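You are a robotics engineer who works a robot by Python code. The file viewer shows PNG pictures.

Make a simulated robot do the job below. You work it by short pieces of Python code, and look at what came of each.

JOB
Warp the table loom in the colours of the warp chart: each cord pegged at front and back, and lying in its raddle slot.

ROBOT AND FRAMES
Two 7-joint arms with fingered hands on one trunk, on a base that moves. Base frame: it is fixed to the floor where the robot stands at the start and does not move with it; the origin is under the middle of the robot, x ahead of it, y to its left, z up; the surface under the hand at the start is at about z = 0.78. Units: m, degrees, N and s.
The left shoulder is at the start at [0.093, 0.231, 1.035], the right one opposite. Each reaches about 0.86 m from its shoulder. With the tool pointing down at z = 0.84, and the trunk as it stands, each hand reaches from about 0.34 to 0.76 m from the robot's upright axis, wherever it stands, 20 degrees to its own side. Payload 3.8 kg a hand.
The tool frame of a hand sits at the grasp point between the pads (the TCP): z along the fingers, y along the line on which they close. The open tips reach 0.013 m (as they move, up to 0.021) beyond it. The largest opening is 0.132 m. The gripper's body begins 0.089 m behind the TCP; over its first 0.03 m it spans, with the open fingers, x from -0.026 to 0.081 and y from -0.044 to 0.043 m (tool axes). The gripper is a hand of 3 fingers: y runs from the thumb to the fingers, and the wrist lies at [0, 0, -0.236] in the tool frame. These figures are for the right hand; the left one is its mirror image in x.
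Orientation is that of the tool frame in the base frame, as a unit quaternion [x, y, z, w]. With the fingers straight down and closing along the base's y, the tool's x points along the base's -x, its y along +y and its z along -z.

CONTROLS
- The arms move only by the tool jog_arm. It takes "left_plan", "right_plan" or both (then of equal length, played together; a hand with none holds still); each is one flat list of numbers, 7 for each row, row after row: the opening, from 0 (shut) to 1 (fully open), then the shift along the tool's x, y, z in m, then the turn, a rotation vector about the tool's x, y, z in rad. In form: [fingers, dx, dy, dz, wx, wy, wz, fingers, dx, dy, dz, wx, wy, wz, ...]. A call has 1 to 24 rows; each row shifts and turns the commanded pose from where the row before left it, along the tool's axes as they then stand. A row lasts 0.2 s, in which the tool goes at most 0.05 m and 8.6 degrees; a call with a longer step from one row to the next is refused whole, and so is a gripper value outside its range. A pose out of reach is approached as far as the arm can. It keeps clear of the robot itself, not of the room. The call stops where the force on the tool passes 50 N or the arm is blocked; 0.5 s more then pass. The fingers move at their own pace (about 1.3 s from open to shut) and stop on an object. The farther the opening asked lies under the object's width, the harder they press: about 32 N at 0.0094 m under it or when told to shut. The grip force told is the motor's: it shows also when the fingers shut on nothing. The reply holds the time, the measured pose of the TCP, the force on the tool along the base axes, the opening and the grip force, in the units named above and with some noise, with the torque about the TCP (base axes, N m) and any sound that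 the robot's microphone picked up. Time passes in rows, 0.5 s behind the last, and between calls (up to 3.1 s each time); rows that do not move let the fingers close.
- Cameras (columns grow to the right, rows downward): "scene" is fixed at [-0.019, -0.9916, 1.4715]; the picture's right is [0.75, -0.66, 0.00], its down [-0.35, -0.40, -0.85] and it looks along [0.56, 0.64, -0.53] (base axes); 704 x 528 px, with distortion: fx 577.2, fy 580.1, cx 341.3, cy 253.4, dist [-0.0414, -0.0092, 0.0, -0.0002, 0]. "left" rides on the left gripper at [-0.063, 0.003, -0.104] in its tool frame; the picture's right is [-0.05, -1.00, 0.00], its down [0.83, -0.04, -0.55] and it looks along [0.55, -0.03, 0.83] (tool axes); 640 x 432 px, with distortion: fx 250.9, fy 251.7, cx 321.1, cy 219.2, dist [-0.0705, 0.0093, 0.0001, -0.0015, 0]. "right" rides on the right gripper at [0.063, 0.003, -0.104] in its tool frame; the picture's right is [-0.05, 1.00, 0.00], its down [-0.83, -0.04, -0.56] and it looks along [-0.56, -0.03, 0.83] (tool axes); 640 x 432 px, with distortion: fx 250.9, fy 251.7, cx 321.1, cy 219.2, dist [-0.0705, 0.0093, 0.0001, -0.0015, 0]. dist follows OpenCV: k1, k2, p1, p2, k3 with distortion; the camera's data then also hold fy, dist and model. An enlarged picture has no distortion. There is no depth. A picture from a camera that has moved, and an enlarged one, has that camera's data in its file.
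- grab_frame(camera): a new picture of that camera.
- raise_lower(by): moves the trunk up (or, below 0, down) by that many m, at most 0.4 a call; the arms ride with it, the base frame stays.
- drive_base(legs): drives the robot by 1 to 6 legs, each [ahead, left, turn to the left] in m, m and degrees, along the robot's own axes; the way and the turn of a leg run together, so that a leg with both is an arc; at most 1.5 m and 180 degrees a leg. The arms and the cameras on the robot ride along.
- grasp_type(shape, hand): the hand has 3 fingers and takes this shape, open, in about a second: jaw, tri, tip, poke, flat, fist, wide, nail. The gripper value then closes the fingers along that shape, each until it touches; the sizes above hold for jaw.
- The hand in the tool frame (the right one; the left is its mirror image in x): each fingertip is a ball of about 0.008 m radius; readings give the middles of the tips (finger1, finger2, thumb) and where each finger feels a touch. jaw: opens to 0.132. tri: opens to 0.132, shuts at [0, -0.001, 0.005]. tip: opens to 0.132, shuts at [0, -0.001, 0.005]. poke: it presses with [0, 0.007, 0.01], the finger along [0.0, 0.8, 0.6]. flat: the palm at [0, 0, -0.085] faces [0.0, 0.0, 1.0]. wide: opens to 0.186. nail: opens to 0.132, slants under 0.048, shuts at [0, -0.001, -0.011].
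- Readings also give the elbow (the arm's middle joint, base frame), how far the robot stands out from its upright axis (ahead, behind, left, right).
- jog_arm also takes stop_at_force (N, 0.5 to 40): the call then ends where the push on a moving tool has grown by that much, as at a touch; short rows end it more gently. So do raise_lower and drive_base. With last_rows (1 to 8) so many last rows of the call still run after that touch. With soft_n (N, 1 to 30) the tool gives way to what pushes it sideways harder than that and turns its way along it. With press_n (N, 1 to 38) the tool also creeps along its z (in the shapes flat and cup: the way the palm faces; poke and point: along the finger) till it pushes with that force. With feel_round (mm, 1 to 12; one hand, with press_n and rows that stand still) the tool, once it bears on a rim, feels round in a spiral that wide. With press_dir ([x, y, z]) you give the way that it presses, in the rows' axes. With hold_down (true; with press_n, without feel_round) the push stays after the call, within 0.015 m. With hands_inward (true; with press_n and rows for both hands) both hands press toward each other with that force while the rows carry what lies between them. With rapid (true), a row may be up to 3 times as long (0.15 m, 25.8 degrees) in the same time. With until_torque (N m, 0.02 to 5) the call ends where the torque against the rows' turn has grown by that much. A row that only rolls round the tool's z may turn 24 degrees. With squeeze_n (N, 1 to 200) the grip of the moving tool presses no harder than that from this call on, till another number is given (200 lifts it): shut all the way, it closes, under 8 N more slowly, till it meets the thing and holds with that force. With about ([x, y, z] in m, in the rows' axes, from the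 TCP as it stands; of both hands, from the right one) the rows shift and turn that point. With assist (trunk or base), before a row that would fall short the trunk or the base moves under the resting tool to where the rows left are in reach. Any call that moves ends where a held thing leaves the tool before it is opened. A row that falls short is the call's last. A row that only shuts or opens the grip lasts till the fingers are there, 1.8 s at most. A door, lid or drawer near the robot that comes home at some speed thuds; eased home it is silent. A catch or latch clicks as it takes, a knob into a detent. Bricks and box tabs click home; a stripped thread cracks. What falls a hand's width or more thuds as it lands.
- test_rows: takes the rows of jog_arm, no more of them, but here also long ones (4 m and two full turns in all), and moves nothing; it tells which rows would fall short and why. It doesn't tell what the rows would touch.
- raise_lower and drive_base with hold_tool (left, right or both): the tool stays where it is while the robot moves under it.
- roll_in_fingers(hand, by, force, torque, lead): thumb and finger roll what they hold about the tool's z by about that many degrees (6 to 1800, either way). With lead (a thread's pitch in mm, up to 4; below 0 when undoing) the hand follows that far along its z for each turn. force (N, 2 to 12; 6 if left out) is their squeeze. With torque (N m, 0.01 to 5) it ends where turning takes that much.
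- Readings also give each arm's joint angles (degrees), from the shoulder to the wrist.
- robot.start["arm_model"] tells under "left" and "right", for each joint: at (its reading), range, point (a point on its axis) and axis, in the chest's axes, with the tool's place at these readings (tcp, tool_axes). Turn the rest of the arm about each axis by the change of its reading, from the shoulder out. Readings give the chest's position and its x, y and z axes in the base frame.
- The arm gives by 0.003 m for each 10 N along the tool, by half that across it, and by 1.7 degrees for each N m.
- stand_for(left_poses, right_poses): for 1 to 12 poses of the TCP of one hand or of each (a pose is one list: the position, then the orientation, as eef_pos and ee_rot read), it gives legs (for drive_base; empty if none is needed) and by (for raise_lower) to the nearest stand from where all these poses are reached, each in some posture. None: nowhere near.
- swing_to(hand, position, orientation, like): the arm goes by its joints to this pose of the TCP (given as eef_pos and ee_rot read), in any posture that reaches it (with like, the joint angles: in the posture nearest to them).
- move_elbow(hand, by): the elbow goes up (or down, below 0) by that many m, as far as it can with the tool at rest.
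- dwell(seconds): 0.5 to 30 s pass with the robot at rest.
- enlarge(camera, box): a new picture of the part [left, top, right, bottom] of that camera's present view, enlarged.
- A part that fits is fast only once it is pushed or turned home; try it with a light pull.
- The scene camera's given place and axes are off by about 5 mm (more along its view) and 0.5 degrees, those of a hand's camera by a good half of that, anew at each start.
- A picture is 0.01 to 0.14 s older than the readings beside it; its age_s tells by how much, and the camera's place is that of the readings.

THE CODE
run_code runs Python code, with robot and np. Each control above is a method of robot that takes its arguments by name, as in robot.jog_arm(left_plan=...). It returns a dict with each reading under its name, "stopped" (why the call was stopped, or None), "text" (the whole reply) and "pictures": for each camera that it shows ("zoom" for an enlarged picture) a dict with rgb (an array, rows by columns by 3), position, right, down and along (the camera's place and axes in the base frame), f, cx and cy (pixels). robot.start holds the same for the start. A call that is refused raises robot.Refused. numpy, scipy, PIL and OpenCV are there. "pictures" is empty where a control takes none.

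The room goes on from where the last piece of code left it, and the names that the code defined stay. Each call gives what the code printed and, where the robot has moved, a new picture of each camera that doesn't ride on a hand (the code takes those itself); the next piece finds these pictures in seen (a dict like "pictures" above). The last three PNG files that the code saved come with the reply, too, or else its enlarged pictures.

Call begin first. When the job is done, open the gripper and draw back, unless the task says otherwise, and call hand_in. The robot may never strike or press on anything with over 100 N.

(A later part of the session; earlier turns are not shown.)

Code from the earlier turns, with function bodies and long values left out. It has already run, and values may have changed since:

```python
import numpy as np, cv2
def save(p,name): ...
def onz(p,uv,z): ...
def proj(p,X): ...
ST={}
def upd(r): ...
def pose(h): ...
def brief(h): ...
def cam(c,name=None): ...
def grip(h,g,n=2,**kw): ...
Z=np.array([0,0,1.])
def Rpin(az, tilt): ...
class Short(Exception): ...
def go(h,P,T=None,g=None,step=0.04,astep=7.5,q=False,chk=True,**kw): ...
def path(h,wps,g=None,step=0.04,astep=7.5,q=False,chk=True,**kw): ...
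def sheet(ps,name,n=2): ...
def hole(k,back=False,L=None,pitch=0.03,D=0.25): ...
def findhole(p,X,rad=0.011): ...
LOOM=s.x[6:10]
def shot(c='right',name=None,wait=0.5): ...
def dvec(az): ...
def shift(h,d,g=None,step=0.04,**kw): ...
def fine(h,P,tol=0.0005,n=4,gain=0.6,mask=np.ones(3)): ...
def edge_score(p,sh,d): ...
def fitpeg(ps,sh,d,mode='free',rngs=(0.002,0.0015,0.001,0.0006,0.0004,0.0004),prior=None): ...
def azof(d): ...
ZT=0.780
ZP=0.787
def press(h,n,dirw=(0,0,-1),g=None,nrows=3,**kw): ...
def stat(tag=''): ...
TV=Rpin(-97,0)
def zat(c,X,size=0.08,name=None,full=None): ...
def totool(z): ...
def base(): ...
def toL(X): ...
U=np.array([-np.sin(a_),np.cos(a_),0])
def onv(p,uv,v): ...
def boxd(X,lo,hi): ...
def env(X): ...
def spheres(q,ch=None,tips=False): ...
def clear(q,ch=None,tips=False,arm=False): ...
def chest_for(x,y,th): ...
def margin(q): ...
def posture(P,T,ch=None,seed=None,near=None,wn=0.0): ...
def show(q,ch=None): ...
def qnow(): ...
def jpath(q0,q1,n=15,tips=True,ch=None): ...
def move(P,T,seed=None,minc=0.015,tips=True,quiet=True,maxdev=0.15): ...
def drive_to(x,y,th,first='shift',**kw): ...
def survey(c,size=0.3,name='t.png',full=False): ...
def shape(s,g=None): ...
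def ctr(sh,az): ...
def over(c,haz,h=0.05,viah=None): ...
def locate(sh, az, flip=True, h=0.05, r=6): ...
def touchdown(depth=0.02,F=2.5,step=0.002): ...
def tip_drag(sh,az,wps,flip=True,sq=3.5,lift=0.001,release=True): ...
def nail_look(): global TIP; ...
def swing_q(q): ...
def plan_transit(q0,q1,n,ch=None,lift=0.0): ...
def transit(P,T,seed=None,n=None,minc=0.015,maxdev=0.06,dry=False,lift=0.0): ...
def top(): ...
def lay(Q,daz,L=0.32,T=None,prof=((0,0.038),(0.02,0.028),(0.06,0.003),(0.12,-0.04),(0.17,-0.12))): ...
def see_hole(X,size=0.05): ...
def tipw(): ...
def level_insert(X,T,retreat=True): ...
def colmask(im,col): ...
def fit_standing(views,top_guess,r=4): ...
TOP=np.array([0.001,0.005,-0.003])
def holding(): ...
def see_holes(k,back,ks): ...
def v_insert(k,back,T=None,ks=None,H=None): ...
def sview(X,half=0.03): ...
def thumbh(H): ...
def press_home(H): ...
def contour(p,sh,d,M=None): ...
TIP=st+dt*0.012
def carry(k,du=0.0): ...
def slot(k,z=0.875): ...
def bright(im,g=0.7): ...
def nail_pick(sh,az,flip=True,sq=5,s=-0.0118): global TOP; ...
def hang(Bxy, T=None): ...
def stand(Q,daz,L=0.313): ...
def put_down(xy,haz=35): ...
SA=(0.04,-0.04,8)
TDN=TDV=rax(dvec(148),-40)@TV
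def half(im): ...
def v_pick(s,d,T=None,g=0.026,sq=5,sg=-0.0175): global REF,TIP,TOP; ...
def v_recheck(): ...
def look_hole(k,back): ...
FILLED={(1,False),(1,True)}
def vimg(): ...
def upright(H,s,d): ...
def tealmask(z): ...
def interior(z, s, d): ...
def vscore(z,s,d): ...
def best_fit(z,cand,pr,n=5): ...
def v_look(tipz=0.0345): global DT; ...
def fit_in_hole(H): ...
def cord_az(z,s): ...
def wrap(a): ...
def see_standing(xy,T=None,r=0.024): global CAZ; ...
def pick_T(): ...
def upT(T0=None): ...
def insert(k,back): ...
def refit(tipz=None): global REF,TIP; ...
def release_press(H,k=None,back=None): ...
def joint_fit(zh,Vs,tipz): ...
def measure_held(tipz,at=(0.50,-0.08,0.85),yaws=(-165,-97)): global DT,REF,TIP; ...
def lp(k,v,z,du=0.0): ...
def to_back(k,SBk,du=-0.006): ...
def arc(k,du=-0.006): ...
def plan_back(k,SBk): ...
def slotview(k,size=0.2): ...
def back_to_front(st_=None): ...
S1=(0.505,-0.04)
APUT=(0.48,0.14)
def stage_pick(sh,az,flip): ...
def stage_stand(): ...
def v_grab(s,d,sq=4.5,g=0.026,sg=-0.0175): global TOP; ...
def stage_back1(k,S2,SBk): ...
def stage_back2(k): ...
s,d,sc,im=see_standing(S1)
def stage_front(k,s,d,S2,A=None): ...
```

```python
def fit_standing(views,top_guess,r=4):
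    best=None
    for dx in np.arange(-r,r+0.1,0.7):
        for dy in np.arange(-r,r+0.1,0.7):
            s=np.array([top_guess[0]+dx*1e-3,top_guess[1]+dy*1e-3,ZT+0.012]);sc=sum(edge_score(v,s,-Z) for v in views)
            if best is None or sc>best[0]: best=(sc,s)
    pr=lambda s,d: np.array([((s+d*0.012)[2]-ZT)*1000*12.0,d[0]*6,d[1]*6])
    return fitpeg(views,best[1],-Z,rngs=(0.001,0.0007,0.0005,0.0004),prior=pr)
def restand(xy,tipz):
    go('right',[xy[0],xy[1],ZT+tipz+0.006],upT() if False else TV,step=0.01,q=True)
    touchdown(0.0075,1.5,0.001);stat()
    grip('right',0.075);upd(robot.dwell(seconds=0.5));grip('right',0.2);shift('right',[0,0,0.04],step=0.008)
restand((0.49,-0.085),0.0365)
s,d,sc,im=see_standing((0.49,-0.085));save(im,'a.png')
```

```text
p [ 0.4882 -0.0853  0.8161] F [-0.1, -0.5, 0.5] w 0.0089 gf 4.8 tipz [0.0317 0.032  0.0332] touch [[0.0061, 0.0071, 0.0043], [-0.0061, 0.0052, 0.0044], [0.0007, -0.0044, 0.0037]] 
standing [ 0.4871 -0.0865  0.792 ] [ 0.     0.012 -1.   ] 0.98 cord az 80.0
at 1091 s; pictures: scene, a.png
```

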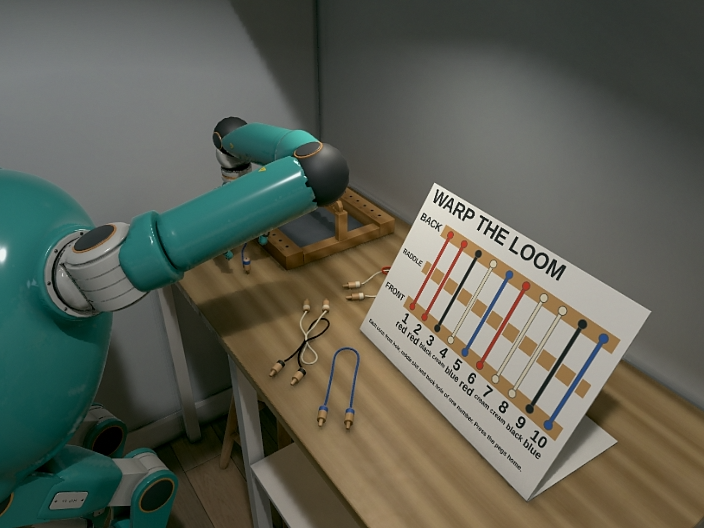

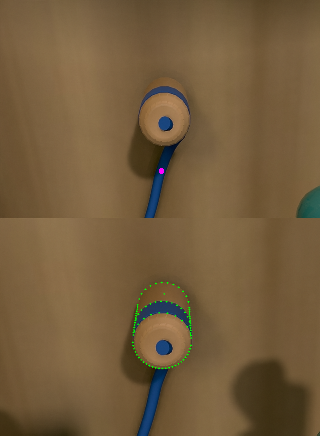

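```python
save(v_grab(s,d,sg=-0.017),'v.png');to_back(5,(0.105,-0.04,38))
o,im=v_recheck();sheet([slotview(5,0.22),im],'b.png')
```

```text
V [-0.5 -0.6 -1.3] t0 [-0.0008  0.002   0.0326] w 0.0048 gf 3.8
joint d [-0.019 -0.114  0.993] tip [0.0006 0.0012 0.0324] offs [ 1.8 -0.5  0.8  0.5]
base [0.0904, -0.0423, 27.9] chest z 1.012
base [0.1059, -0.0416, 37.7] chest z 1.0112
[152  82 -82 114 -82 112 104] m3 elbow [ 0.6  -0.23  1.18] arm (0.067, 'fore', 'shelf') all (0.054, 'hand0', 'shelf')
[129  78 -86  63 -77  98  58] m16 elbow [ 0.64 -0.2   1.11] arm (0.07, 'fore', 'backwall') all (0.015, 'hand10', 'backwall')
top shift px (-4, 1, 0.68) w 0.0044
at 1132 s; pictures: scene, v.png, b.png
```

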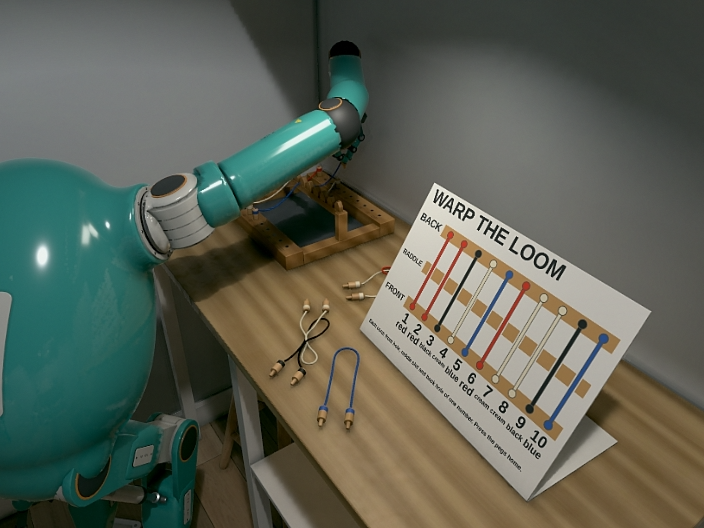

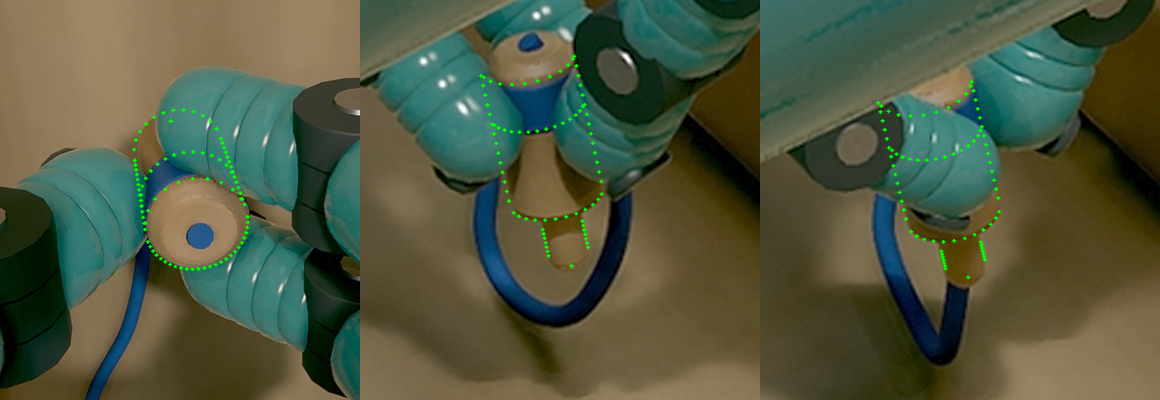

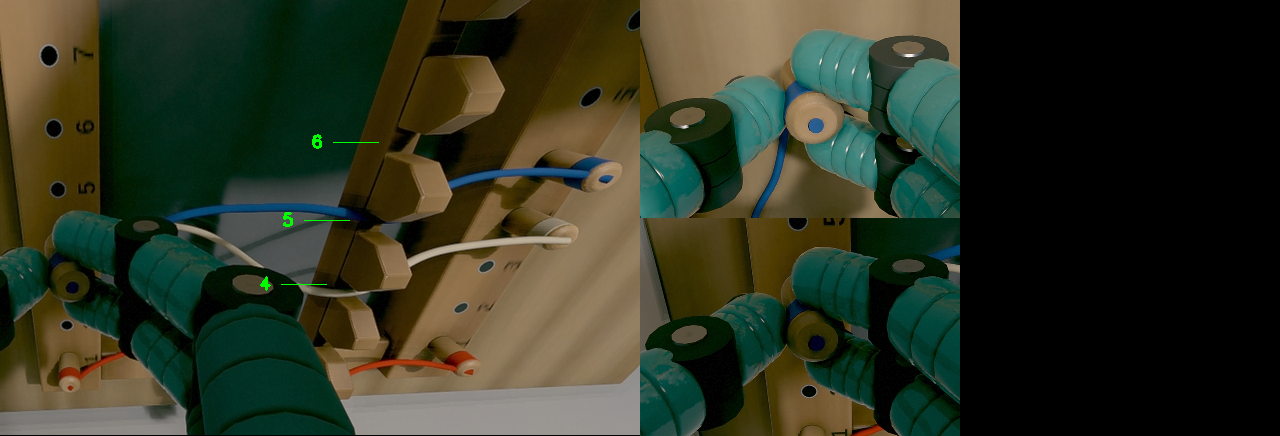

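```python
stage_back2(5)
back_to_front((-0.02,-0.08,-8))
grip('right',1.0);transit([0.44,-0.36,0.95],Rpin(-90,20))
z=survey([0.44,-0.38],0.36,full=True)
zat('right',[0.44,-0.35,ZP],0.14,'c.png');
```

```text
top shift px (-4, 1, 0.68) w 0.0044
hole offsets [[-0.1, -0.8, -0.2], [-0.2, -1.2, -0.2]]
align [-0.2 -0.4  0.9] tip [ 0.7  0.6 -4.6] [0.3, -0.2, 1.9]
top shift px (-1, 7, 0.76) w 0.0033
press: touch 0.0341 end 0.0272 ['heard: snap'] [ 1.3 -0.1 -0.5]
base [0.0868, -0.0349, 25.2] chest z 1.0116
base [-0.0215, -0.0825, -8.4] chest z 1.0118
at 1176 s; pictures: scene, a.png, t.png, c.png
```

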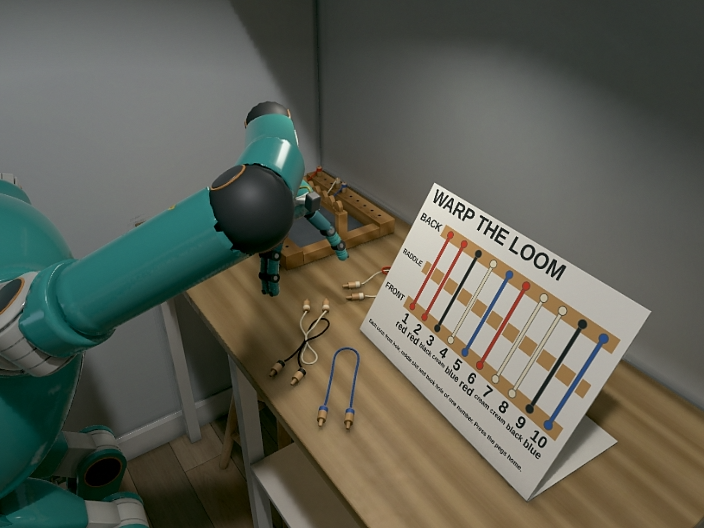

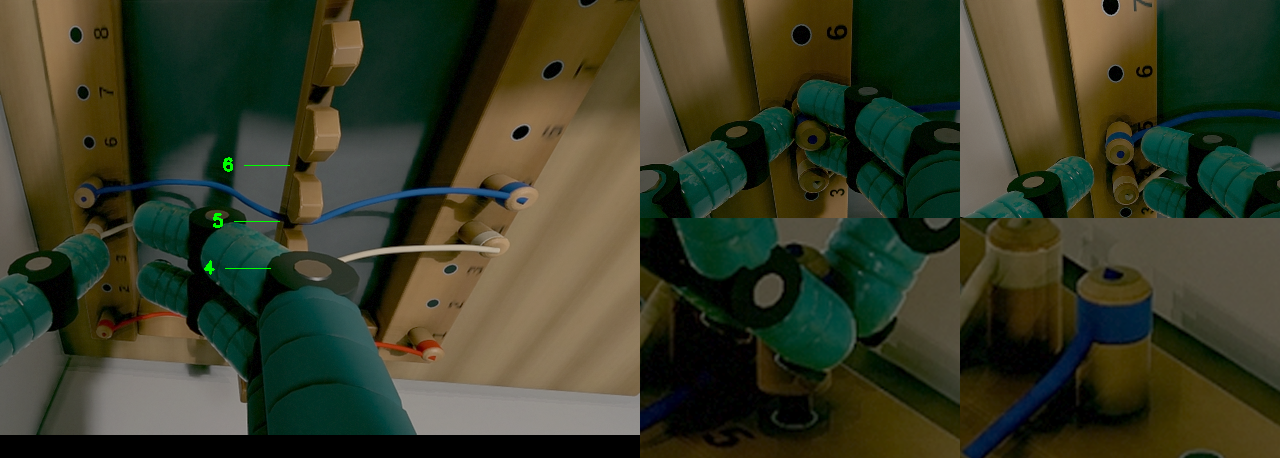

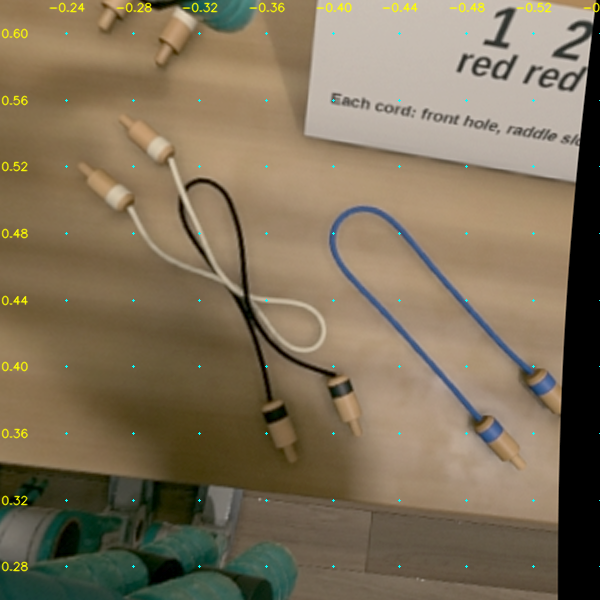

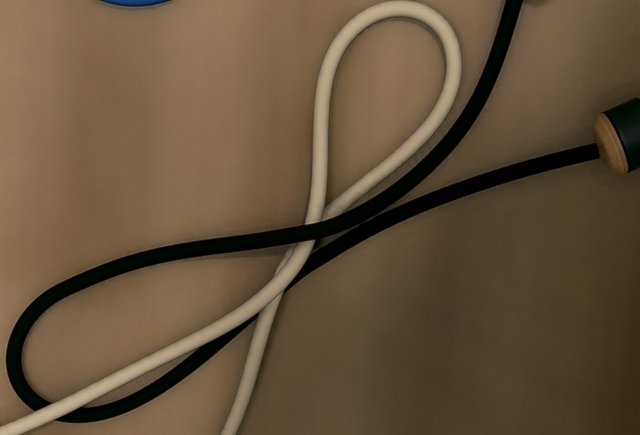

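```python
shape('tip',0.35)
sh,az,sc,im=locate([0.513,-0.259],42,flip=True);save(im,'a.png');assert sc>0.6
tip_drag(sh,az,[(0.51,-0.24,70),(0.495,-0.19,100),(0.48,-0.13,98),(0.475,-0.05,92)],flip=True)
transit([0.46,-0.24,0.96],Rpin(-90,20));grip('right',1.0)
z=survey([0.46,-0.23],0.44,full=True)
```

```text
peg [ 0.5114 -0.2568] 49.6 0.88
pinch p [ 0.505  -0.2663  0.796 ] F [0.6, 0.0, 0.9] w 0.0096 gf 3.3 tipz [0.0095 0.0114 0.0124] touch [[0.0117, 0.007, 0.0083], [-0.0114, 0.0069, 0.0068], [0.0003, -0.0072, 0.0055]] 
dragged p [ 0.4742 -0.0494  0.7963] F [-0.2, 0.2, -0.3] w 0.0089 gf 3.8 tipz [0.0099 0.0118 0.0126] touch [[0.0101, 0.0063, 0.0057], [-0.0107, 0.006, 0.0063], [0.0004, -0.0072, 0.0059]]
at 1201 s; pictures: scene, a.png, t.png
```

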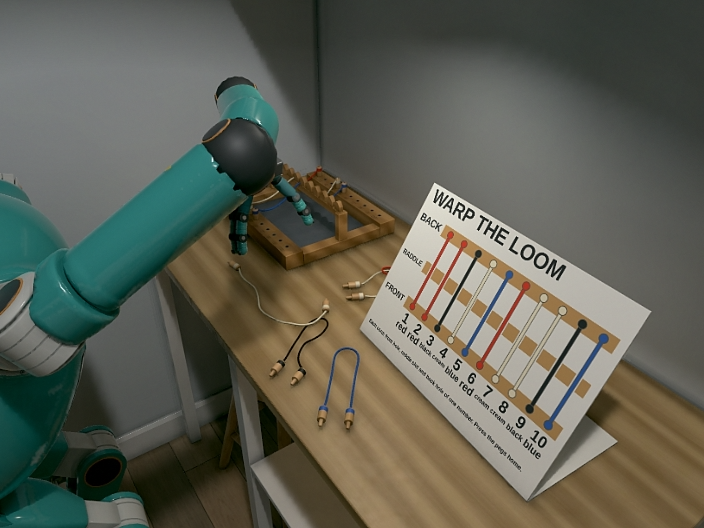

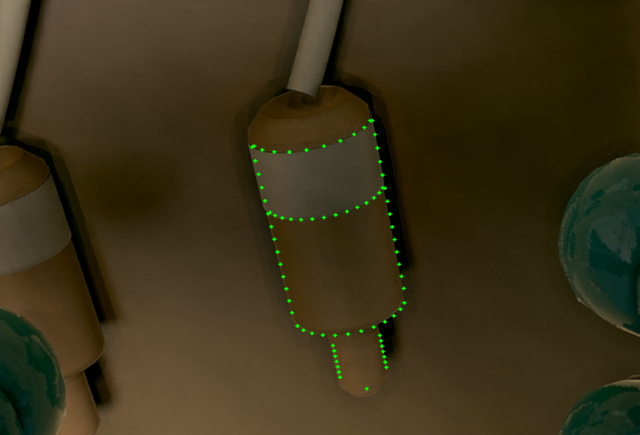

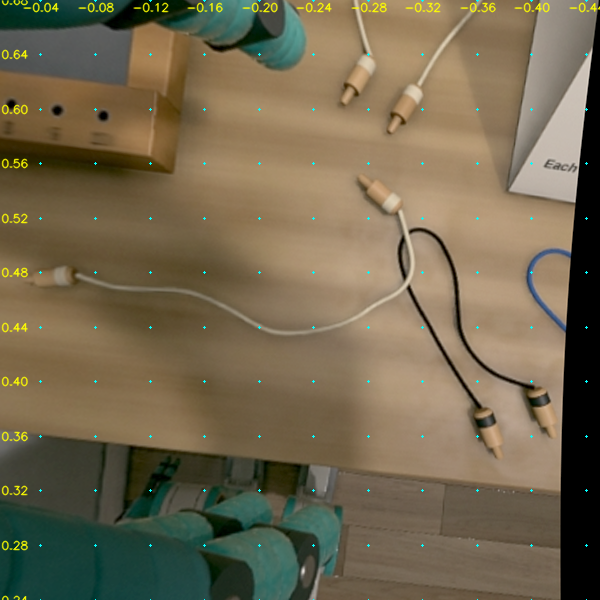

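```python
import inspect
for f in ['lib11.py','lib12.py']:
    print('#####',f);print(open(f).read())
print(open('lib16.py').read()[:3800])
cam('scene','a.png');print(SA,FILLED,ST['robot x, y, heading'],pose('right')[0]);print([hole(k).round(3) for k in range(1,11)])
```

```text
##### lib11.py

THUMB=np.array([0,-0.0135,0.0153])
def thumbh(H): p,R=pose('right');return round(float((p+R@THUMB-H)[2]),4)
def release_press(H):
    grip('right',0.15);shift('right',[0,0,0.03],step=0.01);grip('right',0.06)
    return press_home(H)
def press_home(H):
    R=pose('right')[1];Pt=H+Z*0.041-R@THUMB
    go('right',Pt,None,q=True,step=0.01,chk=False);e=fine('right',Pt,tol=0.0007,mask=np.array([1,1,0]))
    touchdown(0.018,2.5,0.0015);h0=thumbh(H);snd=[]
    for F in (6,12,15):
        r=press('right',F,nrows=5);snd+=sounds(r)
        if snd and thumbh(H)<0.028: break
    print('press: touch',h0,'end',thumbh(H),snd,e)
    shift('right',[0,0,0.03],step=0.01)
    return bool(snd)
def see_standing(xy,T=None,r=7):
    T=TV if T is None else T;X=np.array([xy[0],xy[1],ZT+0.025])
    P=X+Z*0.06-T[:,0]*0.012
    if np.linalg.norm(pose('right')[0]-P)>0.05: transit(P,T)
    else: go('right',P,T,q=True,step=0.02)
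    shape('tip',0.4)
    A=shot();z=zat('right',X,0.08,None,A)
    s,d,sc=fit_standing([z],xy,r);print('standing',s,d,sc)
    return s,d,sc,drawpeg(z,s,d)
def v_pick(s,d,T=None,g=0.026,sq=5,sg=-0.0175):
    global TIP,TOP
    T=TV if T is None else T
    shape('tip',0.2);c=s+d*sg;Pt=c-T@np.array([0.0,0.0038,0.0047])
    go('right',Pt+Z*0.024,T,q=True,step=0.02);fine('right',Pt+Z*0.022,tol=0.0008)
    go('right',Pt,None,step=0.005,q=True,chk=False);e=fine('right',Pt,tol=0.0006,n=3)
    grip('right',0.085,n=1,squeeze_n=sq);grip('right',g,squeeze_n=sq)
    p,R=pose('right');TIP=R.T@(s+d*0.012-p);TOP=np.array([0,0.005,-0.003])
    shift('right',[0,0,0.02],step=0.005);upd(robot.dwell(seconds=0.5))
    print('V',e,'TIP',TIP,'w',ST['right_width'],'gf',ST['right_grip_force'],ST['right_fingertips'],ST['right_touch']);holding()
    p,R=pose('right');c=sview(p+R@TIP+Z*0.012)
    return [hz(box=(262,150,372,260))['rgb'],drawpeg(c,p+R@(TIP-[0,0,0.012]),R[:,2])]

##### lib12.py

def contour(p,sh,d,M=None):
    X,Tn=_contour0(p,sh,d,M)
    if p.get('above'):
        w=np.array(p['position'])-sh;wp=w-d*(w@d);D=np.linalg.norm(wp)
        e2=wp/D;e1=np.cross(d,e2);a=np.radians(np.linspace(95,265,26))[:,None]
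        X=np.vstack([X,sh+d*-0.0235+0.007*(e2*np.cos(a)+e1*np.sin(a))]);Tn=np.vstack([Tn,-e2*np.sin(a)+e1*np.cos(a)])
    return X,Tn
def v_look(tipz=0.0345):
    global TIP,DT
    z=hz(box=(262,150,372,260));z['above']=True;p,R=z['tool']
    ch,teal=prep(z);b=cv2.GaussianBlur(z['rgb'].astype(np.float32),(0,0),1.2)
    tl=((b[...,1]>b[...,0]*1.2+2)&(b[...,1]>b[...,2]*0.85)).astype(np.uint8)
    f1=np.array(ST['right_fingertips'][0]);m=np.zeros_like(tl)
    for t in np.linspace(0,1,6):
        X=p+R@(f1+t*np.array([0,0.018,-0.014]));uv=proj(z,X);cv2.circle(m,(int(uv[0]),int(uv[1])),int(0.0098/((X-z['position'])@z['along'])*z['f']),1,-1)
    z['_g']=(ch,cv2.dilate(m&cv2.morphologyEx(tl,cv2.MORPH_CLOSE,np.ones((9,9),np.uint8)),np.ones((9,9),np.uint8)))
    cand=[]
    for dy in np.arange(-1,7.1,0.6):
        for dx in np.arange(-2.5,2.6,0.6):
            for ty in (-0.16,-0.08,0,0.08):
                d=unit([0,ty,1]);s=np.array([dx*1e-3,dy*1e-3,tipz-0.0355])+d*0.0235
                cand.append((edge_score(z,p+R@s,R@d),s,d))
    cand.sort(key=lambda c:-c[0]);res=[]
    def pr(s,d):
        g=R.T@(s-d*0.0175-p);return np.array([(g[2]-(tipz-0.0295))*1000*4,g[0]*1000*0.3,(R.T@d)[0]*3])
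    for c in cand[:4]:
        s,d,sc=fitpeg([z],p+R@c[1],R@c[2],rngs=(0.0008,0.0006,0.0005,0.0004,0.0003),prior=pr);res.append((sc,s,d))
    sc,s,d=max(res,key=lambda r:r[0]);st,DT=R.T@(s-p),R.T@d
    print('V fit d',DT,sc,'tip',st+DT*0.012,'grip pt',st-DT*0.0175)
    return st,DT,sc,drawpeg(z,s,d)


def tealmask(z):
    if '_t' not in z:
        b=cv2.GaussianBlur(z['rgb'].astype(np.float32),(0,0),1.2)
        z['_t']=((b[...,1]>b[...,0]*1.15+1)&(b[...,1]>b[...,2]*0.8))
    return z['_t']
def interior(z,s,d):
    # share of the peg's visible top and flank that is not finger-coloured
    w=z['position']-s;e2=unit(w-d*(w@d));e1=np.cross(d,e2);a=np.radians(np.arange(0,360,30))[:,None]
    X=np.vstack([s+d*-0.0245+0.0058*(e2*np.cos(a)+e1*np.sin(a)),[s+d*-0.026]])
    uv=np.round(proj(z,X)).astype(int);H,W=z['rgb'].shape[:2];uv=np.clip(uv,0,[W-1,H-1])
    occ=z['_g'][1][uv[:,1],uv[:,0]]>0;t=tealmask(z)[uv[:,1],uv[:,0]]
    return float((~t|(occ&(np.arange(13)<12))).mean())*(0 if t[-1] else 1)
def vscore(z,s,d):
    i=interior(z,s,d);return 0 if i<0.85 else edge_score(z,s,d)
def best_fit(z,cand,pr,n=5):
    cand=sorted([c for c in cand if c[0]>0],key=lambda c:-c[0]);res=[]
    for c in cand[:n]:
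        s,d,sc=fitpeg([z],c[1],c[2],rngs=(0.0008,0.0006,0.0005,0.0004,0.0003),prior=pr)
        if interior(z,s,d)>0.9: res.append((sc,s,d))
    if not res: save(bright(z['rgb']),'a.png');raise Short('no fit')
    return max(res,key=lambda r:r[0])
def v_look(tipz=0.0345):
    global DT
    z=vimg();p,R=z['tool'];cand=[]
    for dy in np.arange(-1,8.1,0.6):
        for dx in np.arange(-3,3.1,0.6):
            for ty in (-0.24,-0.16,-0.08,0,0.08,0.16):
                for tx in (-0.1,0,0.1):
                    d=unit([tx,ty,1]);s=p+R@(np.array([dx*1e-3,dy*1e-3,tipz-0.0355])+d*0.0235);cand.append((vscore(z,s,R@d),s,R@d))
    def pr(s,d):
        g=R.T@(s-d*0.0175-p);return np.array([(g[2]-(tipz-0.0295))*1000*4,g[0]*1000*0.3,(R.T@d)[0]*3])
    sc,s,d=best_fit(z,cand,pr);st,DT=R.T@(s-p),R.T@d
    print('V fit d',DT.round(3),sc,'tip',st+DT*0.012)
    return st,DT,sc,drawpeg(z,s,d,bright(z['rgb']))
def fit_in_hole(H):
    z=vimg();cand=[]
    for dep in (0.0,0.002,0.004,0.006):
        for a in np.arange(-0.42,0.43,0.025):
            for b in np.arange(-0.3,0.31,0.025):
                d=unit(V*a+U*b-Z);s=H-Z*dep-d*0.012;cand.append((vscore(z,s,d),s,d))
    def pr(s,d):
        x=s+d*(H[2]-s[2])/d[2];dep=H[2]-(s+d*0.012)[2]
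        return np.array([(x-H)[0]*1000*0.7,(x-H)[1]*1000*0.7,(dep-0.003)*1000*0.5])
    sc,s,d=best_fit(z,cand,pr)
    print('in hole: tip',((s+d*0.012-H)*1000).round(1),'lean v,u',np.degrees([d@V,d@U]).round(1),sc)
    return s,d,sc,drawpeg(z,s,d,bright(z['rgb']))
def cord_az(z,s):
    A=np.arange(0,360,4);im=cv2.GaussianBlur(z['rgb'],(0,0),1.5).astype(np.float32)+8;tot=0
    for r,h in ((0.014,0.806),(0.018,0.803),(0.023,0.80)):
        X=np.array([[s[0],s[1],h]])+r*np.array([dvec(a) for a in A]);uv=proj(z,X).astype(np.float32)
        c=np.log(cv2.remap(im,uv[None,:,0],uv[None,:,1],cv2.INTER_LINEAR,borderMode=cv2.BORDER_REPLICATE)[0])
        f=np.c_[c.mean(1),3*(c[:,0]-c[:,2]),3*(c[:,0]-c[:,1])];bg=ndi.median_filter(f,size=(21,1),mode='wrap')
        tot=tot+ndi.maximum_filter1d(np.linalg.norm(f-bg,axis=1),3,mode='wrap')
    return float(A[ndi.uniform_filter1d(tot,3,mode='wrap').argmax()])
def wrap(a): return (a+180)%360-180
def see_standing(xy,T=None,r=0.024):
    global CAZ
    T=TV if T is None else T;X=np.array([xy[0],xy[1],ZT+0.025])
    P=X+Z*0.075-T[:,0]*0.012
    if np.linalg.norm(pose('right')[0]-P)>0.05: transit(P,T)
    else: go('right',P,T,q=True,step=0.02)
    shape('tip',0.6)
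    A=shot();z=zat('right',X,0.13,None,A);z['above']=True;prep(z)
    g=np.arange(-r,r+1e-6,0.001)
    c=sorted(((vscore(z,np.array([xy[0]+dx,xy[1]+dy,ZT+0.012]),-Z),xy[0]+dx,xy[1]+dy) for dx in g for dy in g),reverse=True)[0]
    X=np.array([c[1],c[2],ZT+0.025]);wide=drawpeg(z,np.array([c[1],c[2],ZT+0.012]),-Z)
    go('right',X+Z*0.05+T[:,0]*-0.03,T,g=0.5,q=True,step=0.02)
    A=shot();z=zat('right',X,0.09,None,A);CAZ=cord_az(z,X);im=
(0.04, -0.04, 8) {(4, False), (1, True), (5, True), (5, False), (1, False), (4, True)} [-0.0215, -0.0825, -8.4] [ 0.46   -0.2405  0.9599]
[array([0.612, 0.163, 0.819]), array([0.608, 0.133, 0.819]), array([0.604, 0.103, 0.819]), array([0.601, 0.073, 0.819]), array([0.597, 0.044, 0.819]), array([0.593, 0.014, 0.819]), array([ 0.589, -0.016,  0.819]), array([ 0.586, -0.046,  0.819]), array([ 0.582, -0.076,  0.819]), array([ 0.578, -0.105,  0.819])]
at 1201 s; pictures: a.png
```

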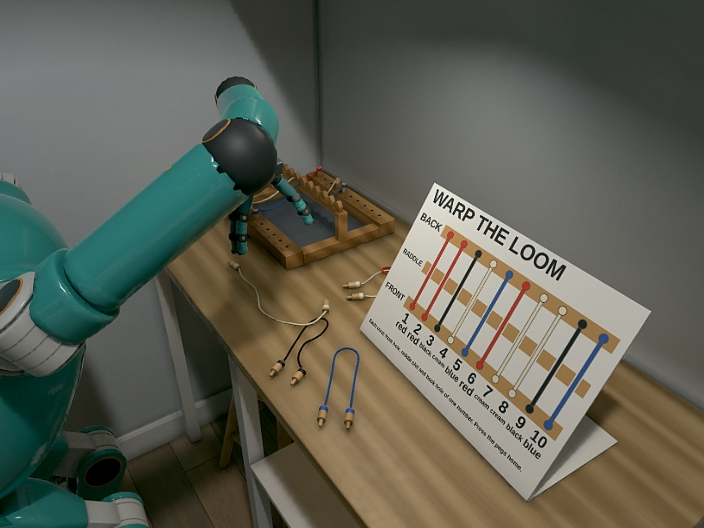

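```python
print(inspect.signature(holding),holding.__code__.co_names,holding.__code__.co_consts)
drive_to(*SA)
shape('nail',0.3);sh,az,sc,im=locate([0.475,-0.040],95,flip=True,h=0.04)
save(im,'a.png');print(show(qnow()))
for P,T in (([0.50,-0.06,1.0],TDN),(np.array([S1[0],S1[1],1.175])-TDN@np.array([0.0145,-0.001,-0.0095]),TDN)):
    print(show(posture(np.array(P),T)))
```

```text
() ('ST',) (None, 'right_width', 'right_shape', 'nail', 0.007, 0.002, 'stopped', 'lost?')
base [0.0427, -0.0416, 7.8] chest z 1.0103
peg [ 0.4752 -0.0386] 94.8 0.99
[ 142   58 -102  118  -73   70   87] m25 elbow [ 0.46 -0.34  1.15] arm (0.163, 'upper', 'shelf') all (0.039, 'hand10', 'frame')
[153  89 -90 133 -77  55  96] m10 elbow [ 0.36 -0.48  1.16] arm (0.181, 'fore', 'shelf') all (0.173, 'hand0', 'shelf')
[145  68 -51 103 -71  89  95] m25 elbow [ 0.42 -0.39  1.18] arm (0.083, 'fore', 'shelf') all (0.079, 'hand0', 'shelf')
at 1209 s; pictures: scene, a.png
```

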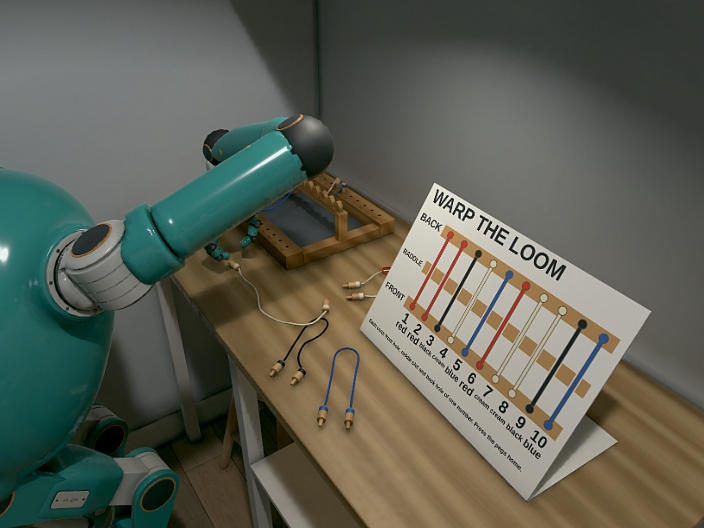

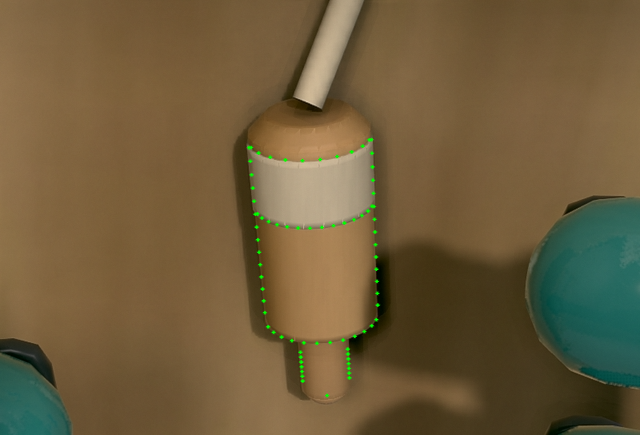

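```python
src='''
def wl(tag): print(tag,'t %.1f'%ST['time_s'],'w',ST['right_width'],'gf',ST['right_grip_force'],'tips z',[t[2] for t in ST['right_fingertips']]);holding()
def hang_here(Q,T=None,via=None):
    T=(TDN if ST['right_shape']=='nail' else TDV) if T is None else T
    p,R=pose('right');B=np.array([Q[0],Q[1],0.]);pp=p*[1,1,0]
    v=pp+(B-pp)*0.6 if via is None else np.array([via[0],via[1],0.])
    if p[2]<0.92: go('right',pp+(v-pp)*0.4+Z*0.93,R,step=0.025,q=True);wl('up')
    transit(v+Z*1.0,T);wl('tilted')
    path('right',[(v*0.5+B*0.5+Z*1.06-T@TOP,T),(B+Z*1.10-T@TOP,T)],step=0.015,q=True)
    go('right',B+Z*1.161-T@TOP,T,step=0.008,q=True);wl('hanging')
def stand(Q,daz,L=0.313,wait=4):
    T=pose('right')[1];Q=np.array([Q[0],Q[1],0.]);d=dvec(daz);z0=ZT+0.038+L
    if np.linalg.norm(Q+Z*(z0+0.03)-T@TOP-pose('right')[0])>0.004: go('right',Q+Z*(z0+0.03)-T@TOP,T,step=0.008,q=True);holding()
    upd(robot.dwell(seconds=wait))
    path('right',[(Q+Z*(z0-0.004)-T@TOP,T)],step=0.003,q=True)
    path('right',[(Q+d*s+Z*(z0-h)-T@TOP,T) for s,h in ((0.02,0.014),(0.06,0.038),(0.12,0.08),(0.16,0.15))],step=0.008,q=True);wl('stood')
'''
open('lib21.py','w').write(src);exec(src)
im=nail_pick(sh,az,flip=True,sq=3);wl('picked')
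hang_here(S1,via=(0.51,-0.10))
stand(S1,95);put_down(APUT,-97);print(ST['time_s'])
s,d,sc,im2=see_standing(S1)
sheet([im,im2],'a.png')
```

```text
nail [0.2 0.5 4.5] [0.0078 0.0072 0.0086] w 0.0104 3.3 None
picked t 1220.2 w 0.0104 gf 3.3 tips z [-0.0113, -0.0105, -0.0121]
up t 1221.7 w 0.0102 gf 2.8 tips z [-0.0113, -0.0105, -0.0121]
tilted t 1223.7 w 0.0109 gf 3.1 tips z [-0.0122, -0.0126, -0.0112]
hanging t 1228.2 w 0.0105 gf 2.2 tips z [-0.0103, -0.0109, -0.0119]
stood t 1241.7 w 0.0107 gf 3.6 tips z [-0.0118, -0.0109, -0.0121]
1250.6
standing [ 0.5037 -0.0448  0.792 ] [-0.     0.004 -1.   ] 0.96 cord az 84.0
at 1258 s; pictures: scene, a.png
```

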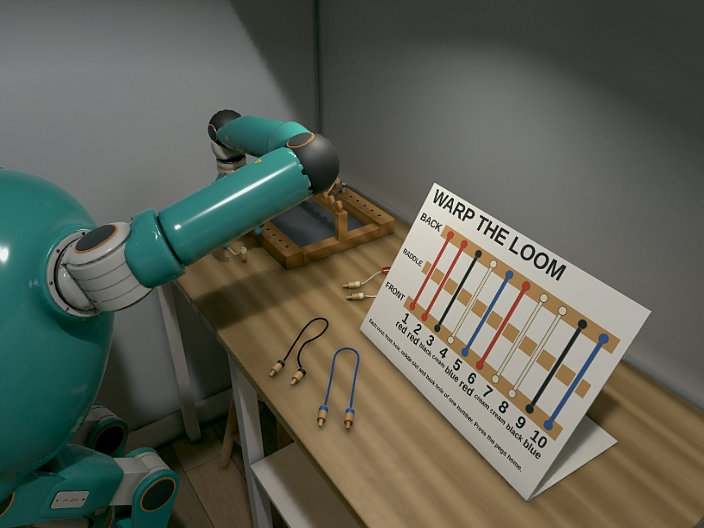

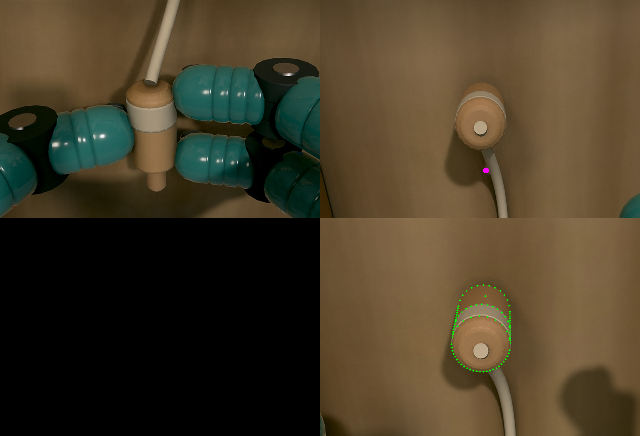

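```python
S2=(0.48,-0.135)
stage_front(7,s,d,S2)
```

```text
V [-0.5  0.1  1.4] t0 [-0.      0.0022  0.0354] w 0.0052 gf 4.9
joint d [-0.004 -0.05   0.999] tip [0.0002 0.0016 0.0326] offs [ 0.7 -0.   0.4  0.3]
stood t 1306.2 w 0.0053 gf 4.5 tips z [0.0049, 0.0048, 0.0048]
top shift px (0, -1, 0.97) w 0.0053
hole offsets [[-2.3, -1.8, -0.2]]
align [-0.6 -0.1  0.8] tip [ 0.4 -0.8 -4.5] [0.9, 0.8, 4.5]
top shift px (3, 5, 0.67) w 0.0054
press: touch 0.0248 end 0.0001 [] [-0.1 -0.6  0.9]
Traceback (most recent call last):
  File "code131", line 2, in <module>
    stage_front(7,s,d,S2)
    ~~~~~~~~~~~^^^^^^^^^^
  File "code116", line 9, in stage_front
    if not ok: raise Short('no snap')
               ^^^^^^^^^^^^^^^^^^^^^^
Short: no snap
at 1332 s; pictures: scene, v.png, a.png
```

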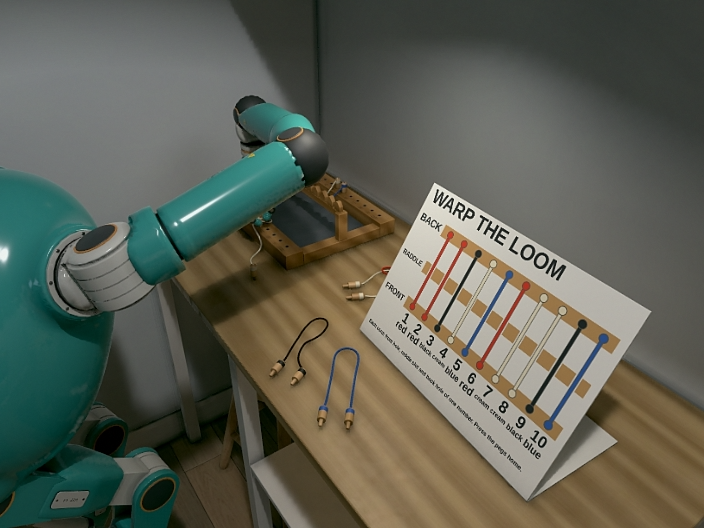

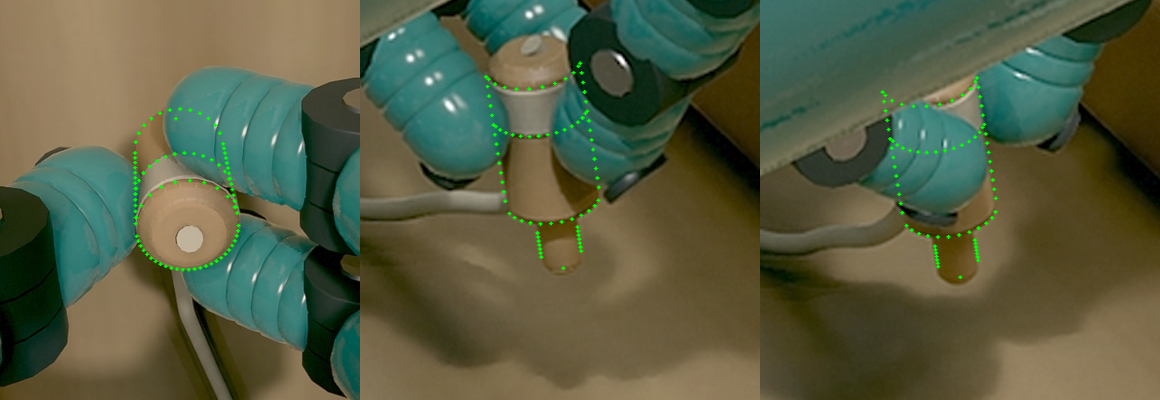

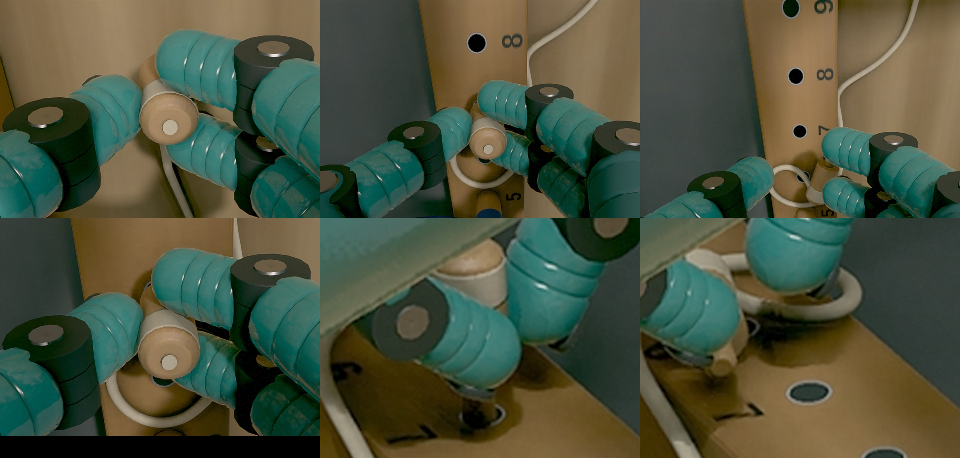

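```python
brief('right')
grip('right',0.6);shift('right',[0,0,0.04],step=0.015)
A=shot();save(bright(A['rgb']) if 'rgb' in A else A,'a.png')
z=zat('right',hole(7)+U*0.015,0.12,None,A);save(bright(z['rgb']),'b.png')
save(bright(sview(hole(7),0.06)['rgb']),'c.png')
```

```text
right t 1332.3 p [ 0.5724 -0.015   0.8586] z [-0.002 -0.001 -1.   ] y [-0.992  0.128  0.001] F [0.7, -0.4, 0.2] w 0.0079 gf 0.1 q [134.5, 50.4, -88.9, 92.1, -72.7, 84.5, 84.6] stop None
at 1335 s; pictures: scene, a.png, b.png, c.png
```

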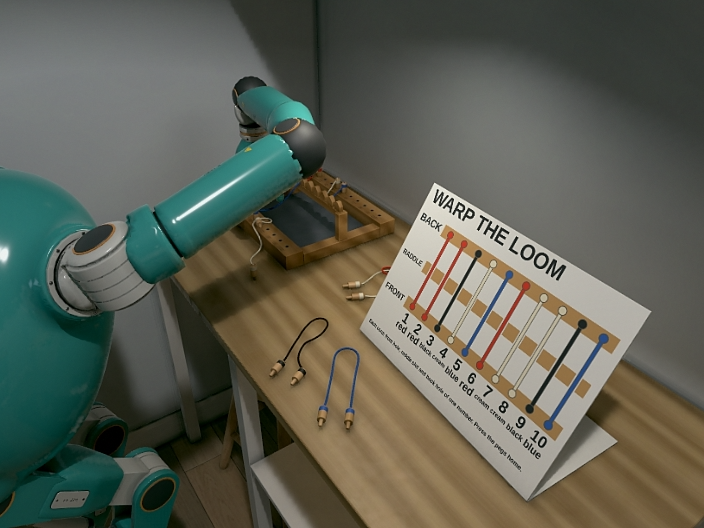

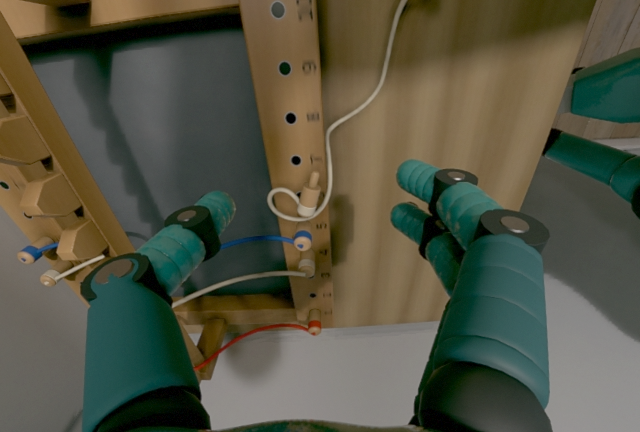

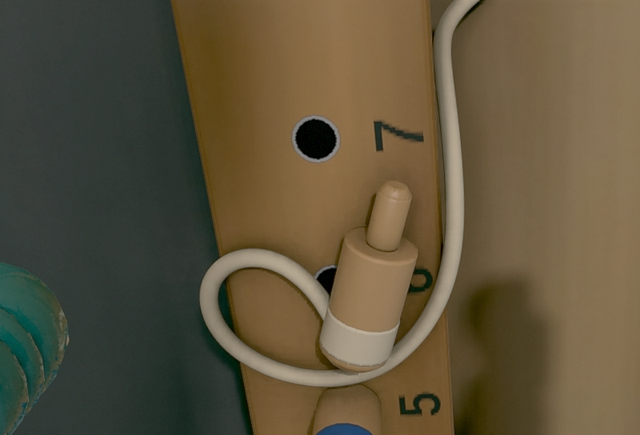

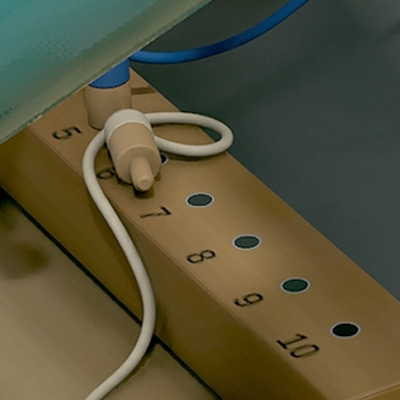

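```python
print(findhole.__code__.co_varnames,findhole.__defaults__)
ims=[]
for hgt in (0.075,0.04):
    go('right',hole(8)+Z*hgt+U*0.0,TV,g=0.5,q=True,step=0.02);upd(robot.dwell(seconds=0.5))
    A=shot()
    for j in (7,8,9,10):
        X=hole(j);z=zat('right',X,0.04,None,A);uv=findhole(z,X,0.0085)
        im=bright(z['rgb']).copy()
        cv2.circle(im,tuple(int(v) for v in proj(z,X)),4,(255,0,0),-1)
        if uv is not None:
            print(hgt,j,((onz(z,uv,LOOM[2]-0.0002)-X)*1000).round(1));cv2.circle(im,tuple(int(v) for v in uv),4,(0,255,0),-1)
        else: print(hgt,j,None)
        ims.append(half(im))
sheet(ims,'a.png',4)
```

```text
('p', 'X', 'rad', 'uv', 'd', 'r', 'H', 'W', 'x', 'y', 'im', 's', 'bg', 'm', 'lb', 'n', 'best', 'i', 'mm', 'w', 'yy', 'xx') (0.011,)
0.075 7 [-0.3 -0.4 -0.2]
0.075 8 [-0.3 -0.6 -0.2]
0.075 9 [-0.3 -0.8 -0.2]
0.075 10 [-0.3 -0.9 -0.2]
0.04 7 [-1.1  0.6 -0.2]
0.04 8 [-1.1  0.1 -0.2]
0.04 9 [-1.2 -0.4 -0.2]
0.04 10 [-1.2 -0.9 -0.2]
at 1339 s; pictures: scene, a.png
```

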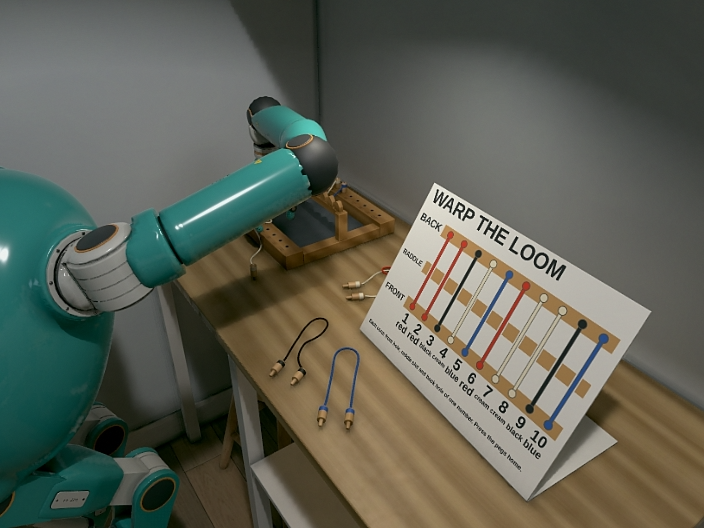

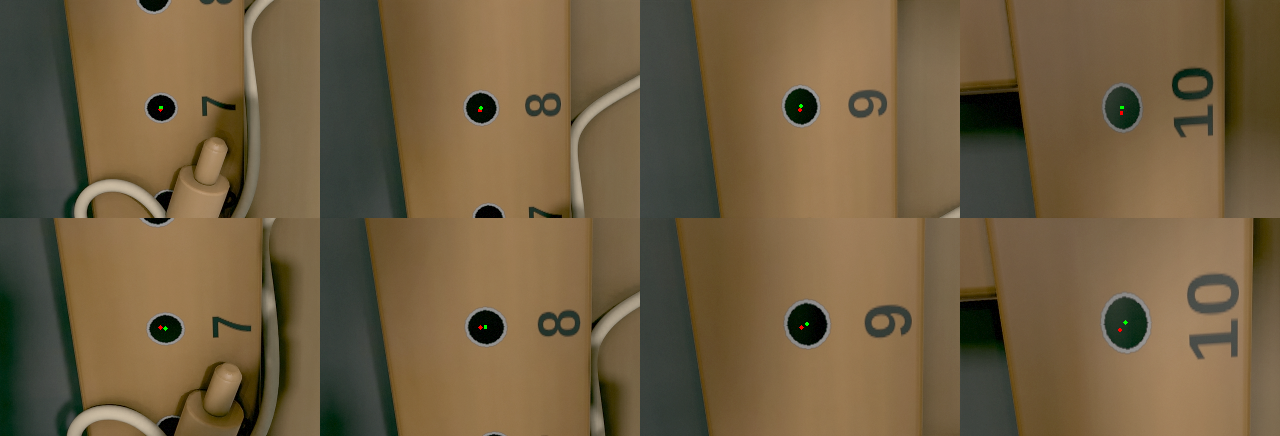

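```python
src='''
def ringfit(z,X,rng=0.004):
    # rectify to the beam top and match the dark disc with its pale ring
    px=0.0001;n=int((rng+0.0056)/px);g=np.arange(-n,n+1)*px;gx,gy=np.meshgrid(g,g)
    P=np.c_[X[0]+gx.ravel(),X[1]+gy.ravel(),np.full(gx.size,LOOM[2]-0.0002)]
    uv=proj(z,P).astype(np.float32).reshape(2*n+1,2*n+1,2);H_,W_=z['rgb'].shape[:2]
    im=cv2.remap(z['rgb'],uv[...,0],uv[...,1],cv2.INTER_LINEAR,borderMode=cv2.BORDER_REPLICATE)
    l=np.log(cv2.GaussianBlur(im.astype(np.float32),(0,0),1.2)+8);f=(l[...,2]*0.6+l[...,1]*0.4).astype(np.float32)
    m=48;t=np.arange(-m,m+1)*px;r=np.hypot(*np.meshgrid(t,t))
    tp=np.where(r<RH[0],-1.0,np.where(r<RH[1],1.0,0.0)).astype(np.float32);tp=cv2.GaussianBlur(tp,(0,0),1.5)
    mask=((r>0.0022)&(r<0.0048)).astype(np.float32)
    c=cv2.matchTemplate(f,tp,cv2.TM_CCOEFF_NORMED,mask=mask);c=np.nan_to_num(c,nan=0,posinf=0,neginf=0);_,mx,_,loc=cv2.minMaxLoc(c)
    e=np.array([(loc[0]+m-n)*px,(loc[1]+m-n)*px,-0.0002])
    vis=bright(im).copy();cv2.circle(vis,(loc[0]+m,loc[1]+m),int(RH[0]/px),(0,255,0),1)
    return e,round(mx,2),vis
'''
exec(src);open('lib22.py','w').write(src)
A=shot();z=zat('right',hole(8),0.04,None,A)
for RH in ((0.0030,0.0036),(0.0032,0.0038),(0.0033,0.004),(0.0035,0.0041),(0.0037,0.0043)):
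    print(RH,ringfit(z,hole(8))[:2])
RH=(0.0033,0.0039);ims=[]
for rep in range(3):
    A=shot()
    for j in (7,8,9,10):
        z=zat('right',hole(j),0.04,None,A);e,sc,v=ringfit(z,hole(j));print(j,(e*1000).round(1),sc,end=' | ')
        if rep==0: ims.append(v)
    print()
save(np.hstack(ims),'a.png');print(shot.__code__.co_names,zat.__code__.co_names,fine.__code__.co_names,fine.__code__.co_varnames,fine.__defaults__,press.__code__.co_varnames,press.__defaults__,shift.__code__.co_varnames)
```

```text
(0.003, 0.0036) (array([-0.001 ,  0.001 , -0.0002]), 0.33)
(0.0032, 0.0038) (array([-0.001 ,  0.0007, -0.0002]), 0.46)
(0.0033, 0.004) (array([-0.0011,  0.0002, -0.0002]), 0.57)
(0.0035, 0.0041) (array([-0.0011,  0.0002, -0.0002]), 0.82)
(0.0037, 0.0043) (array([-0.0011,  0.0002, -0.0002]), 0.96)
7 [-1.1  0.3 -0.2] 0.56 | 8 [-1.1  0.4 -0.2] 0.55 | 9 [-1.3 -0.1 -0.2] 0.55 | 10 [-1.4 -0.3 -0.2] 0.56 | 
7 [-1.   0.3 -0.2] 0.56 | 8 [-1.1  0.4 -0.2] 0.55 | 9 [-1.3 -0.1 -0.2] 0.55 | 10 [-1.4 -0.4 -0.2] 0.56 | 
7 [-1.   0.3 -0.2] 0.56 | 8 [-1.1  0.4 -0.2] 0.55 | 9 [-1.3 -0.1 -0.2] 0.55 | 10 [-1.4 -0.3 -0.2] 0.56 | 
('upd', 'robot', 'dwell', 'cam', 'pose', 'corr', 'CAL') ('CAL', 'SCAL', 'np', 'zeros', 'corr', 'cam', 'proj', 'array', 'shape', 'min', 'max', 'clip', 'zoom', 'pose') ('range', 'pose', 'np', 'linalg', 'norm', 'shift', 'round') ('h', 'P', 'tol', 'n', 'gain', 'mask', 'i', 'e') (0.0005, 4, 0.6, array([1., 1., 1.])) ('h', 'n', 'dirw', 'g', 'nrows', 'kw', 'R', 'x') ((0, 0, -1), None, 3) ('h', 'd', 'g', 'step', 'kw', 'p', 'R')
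at 1341 s; pictures: scene, a.png
```

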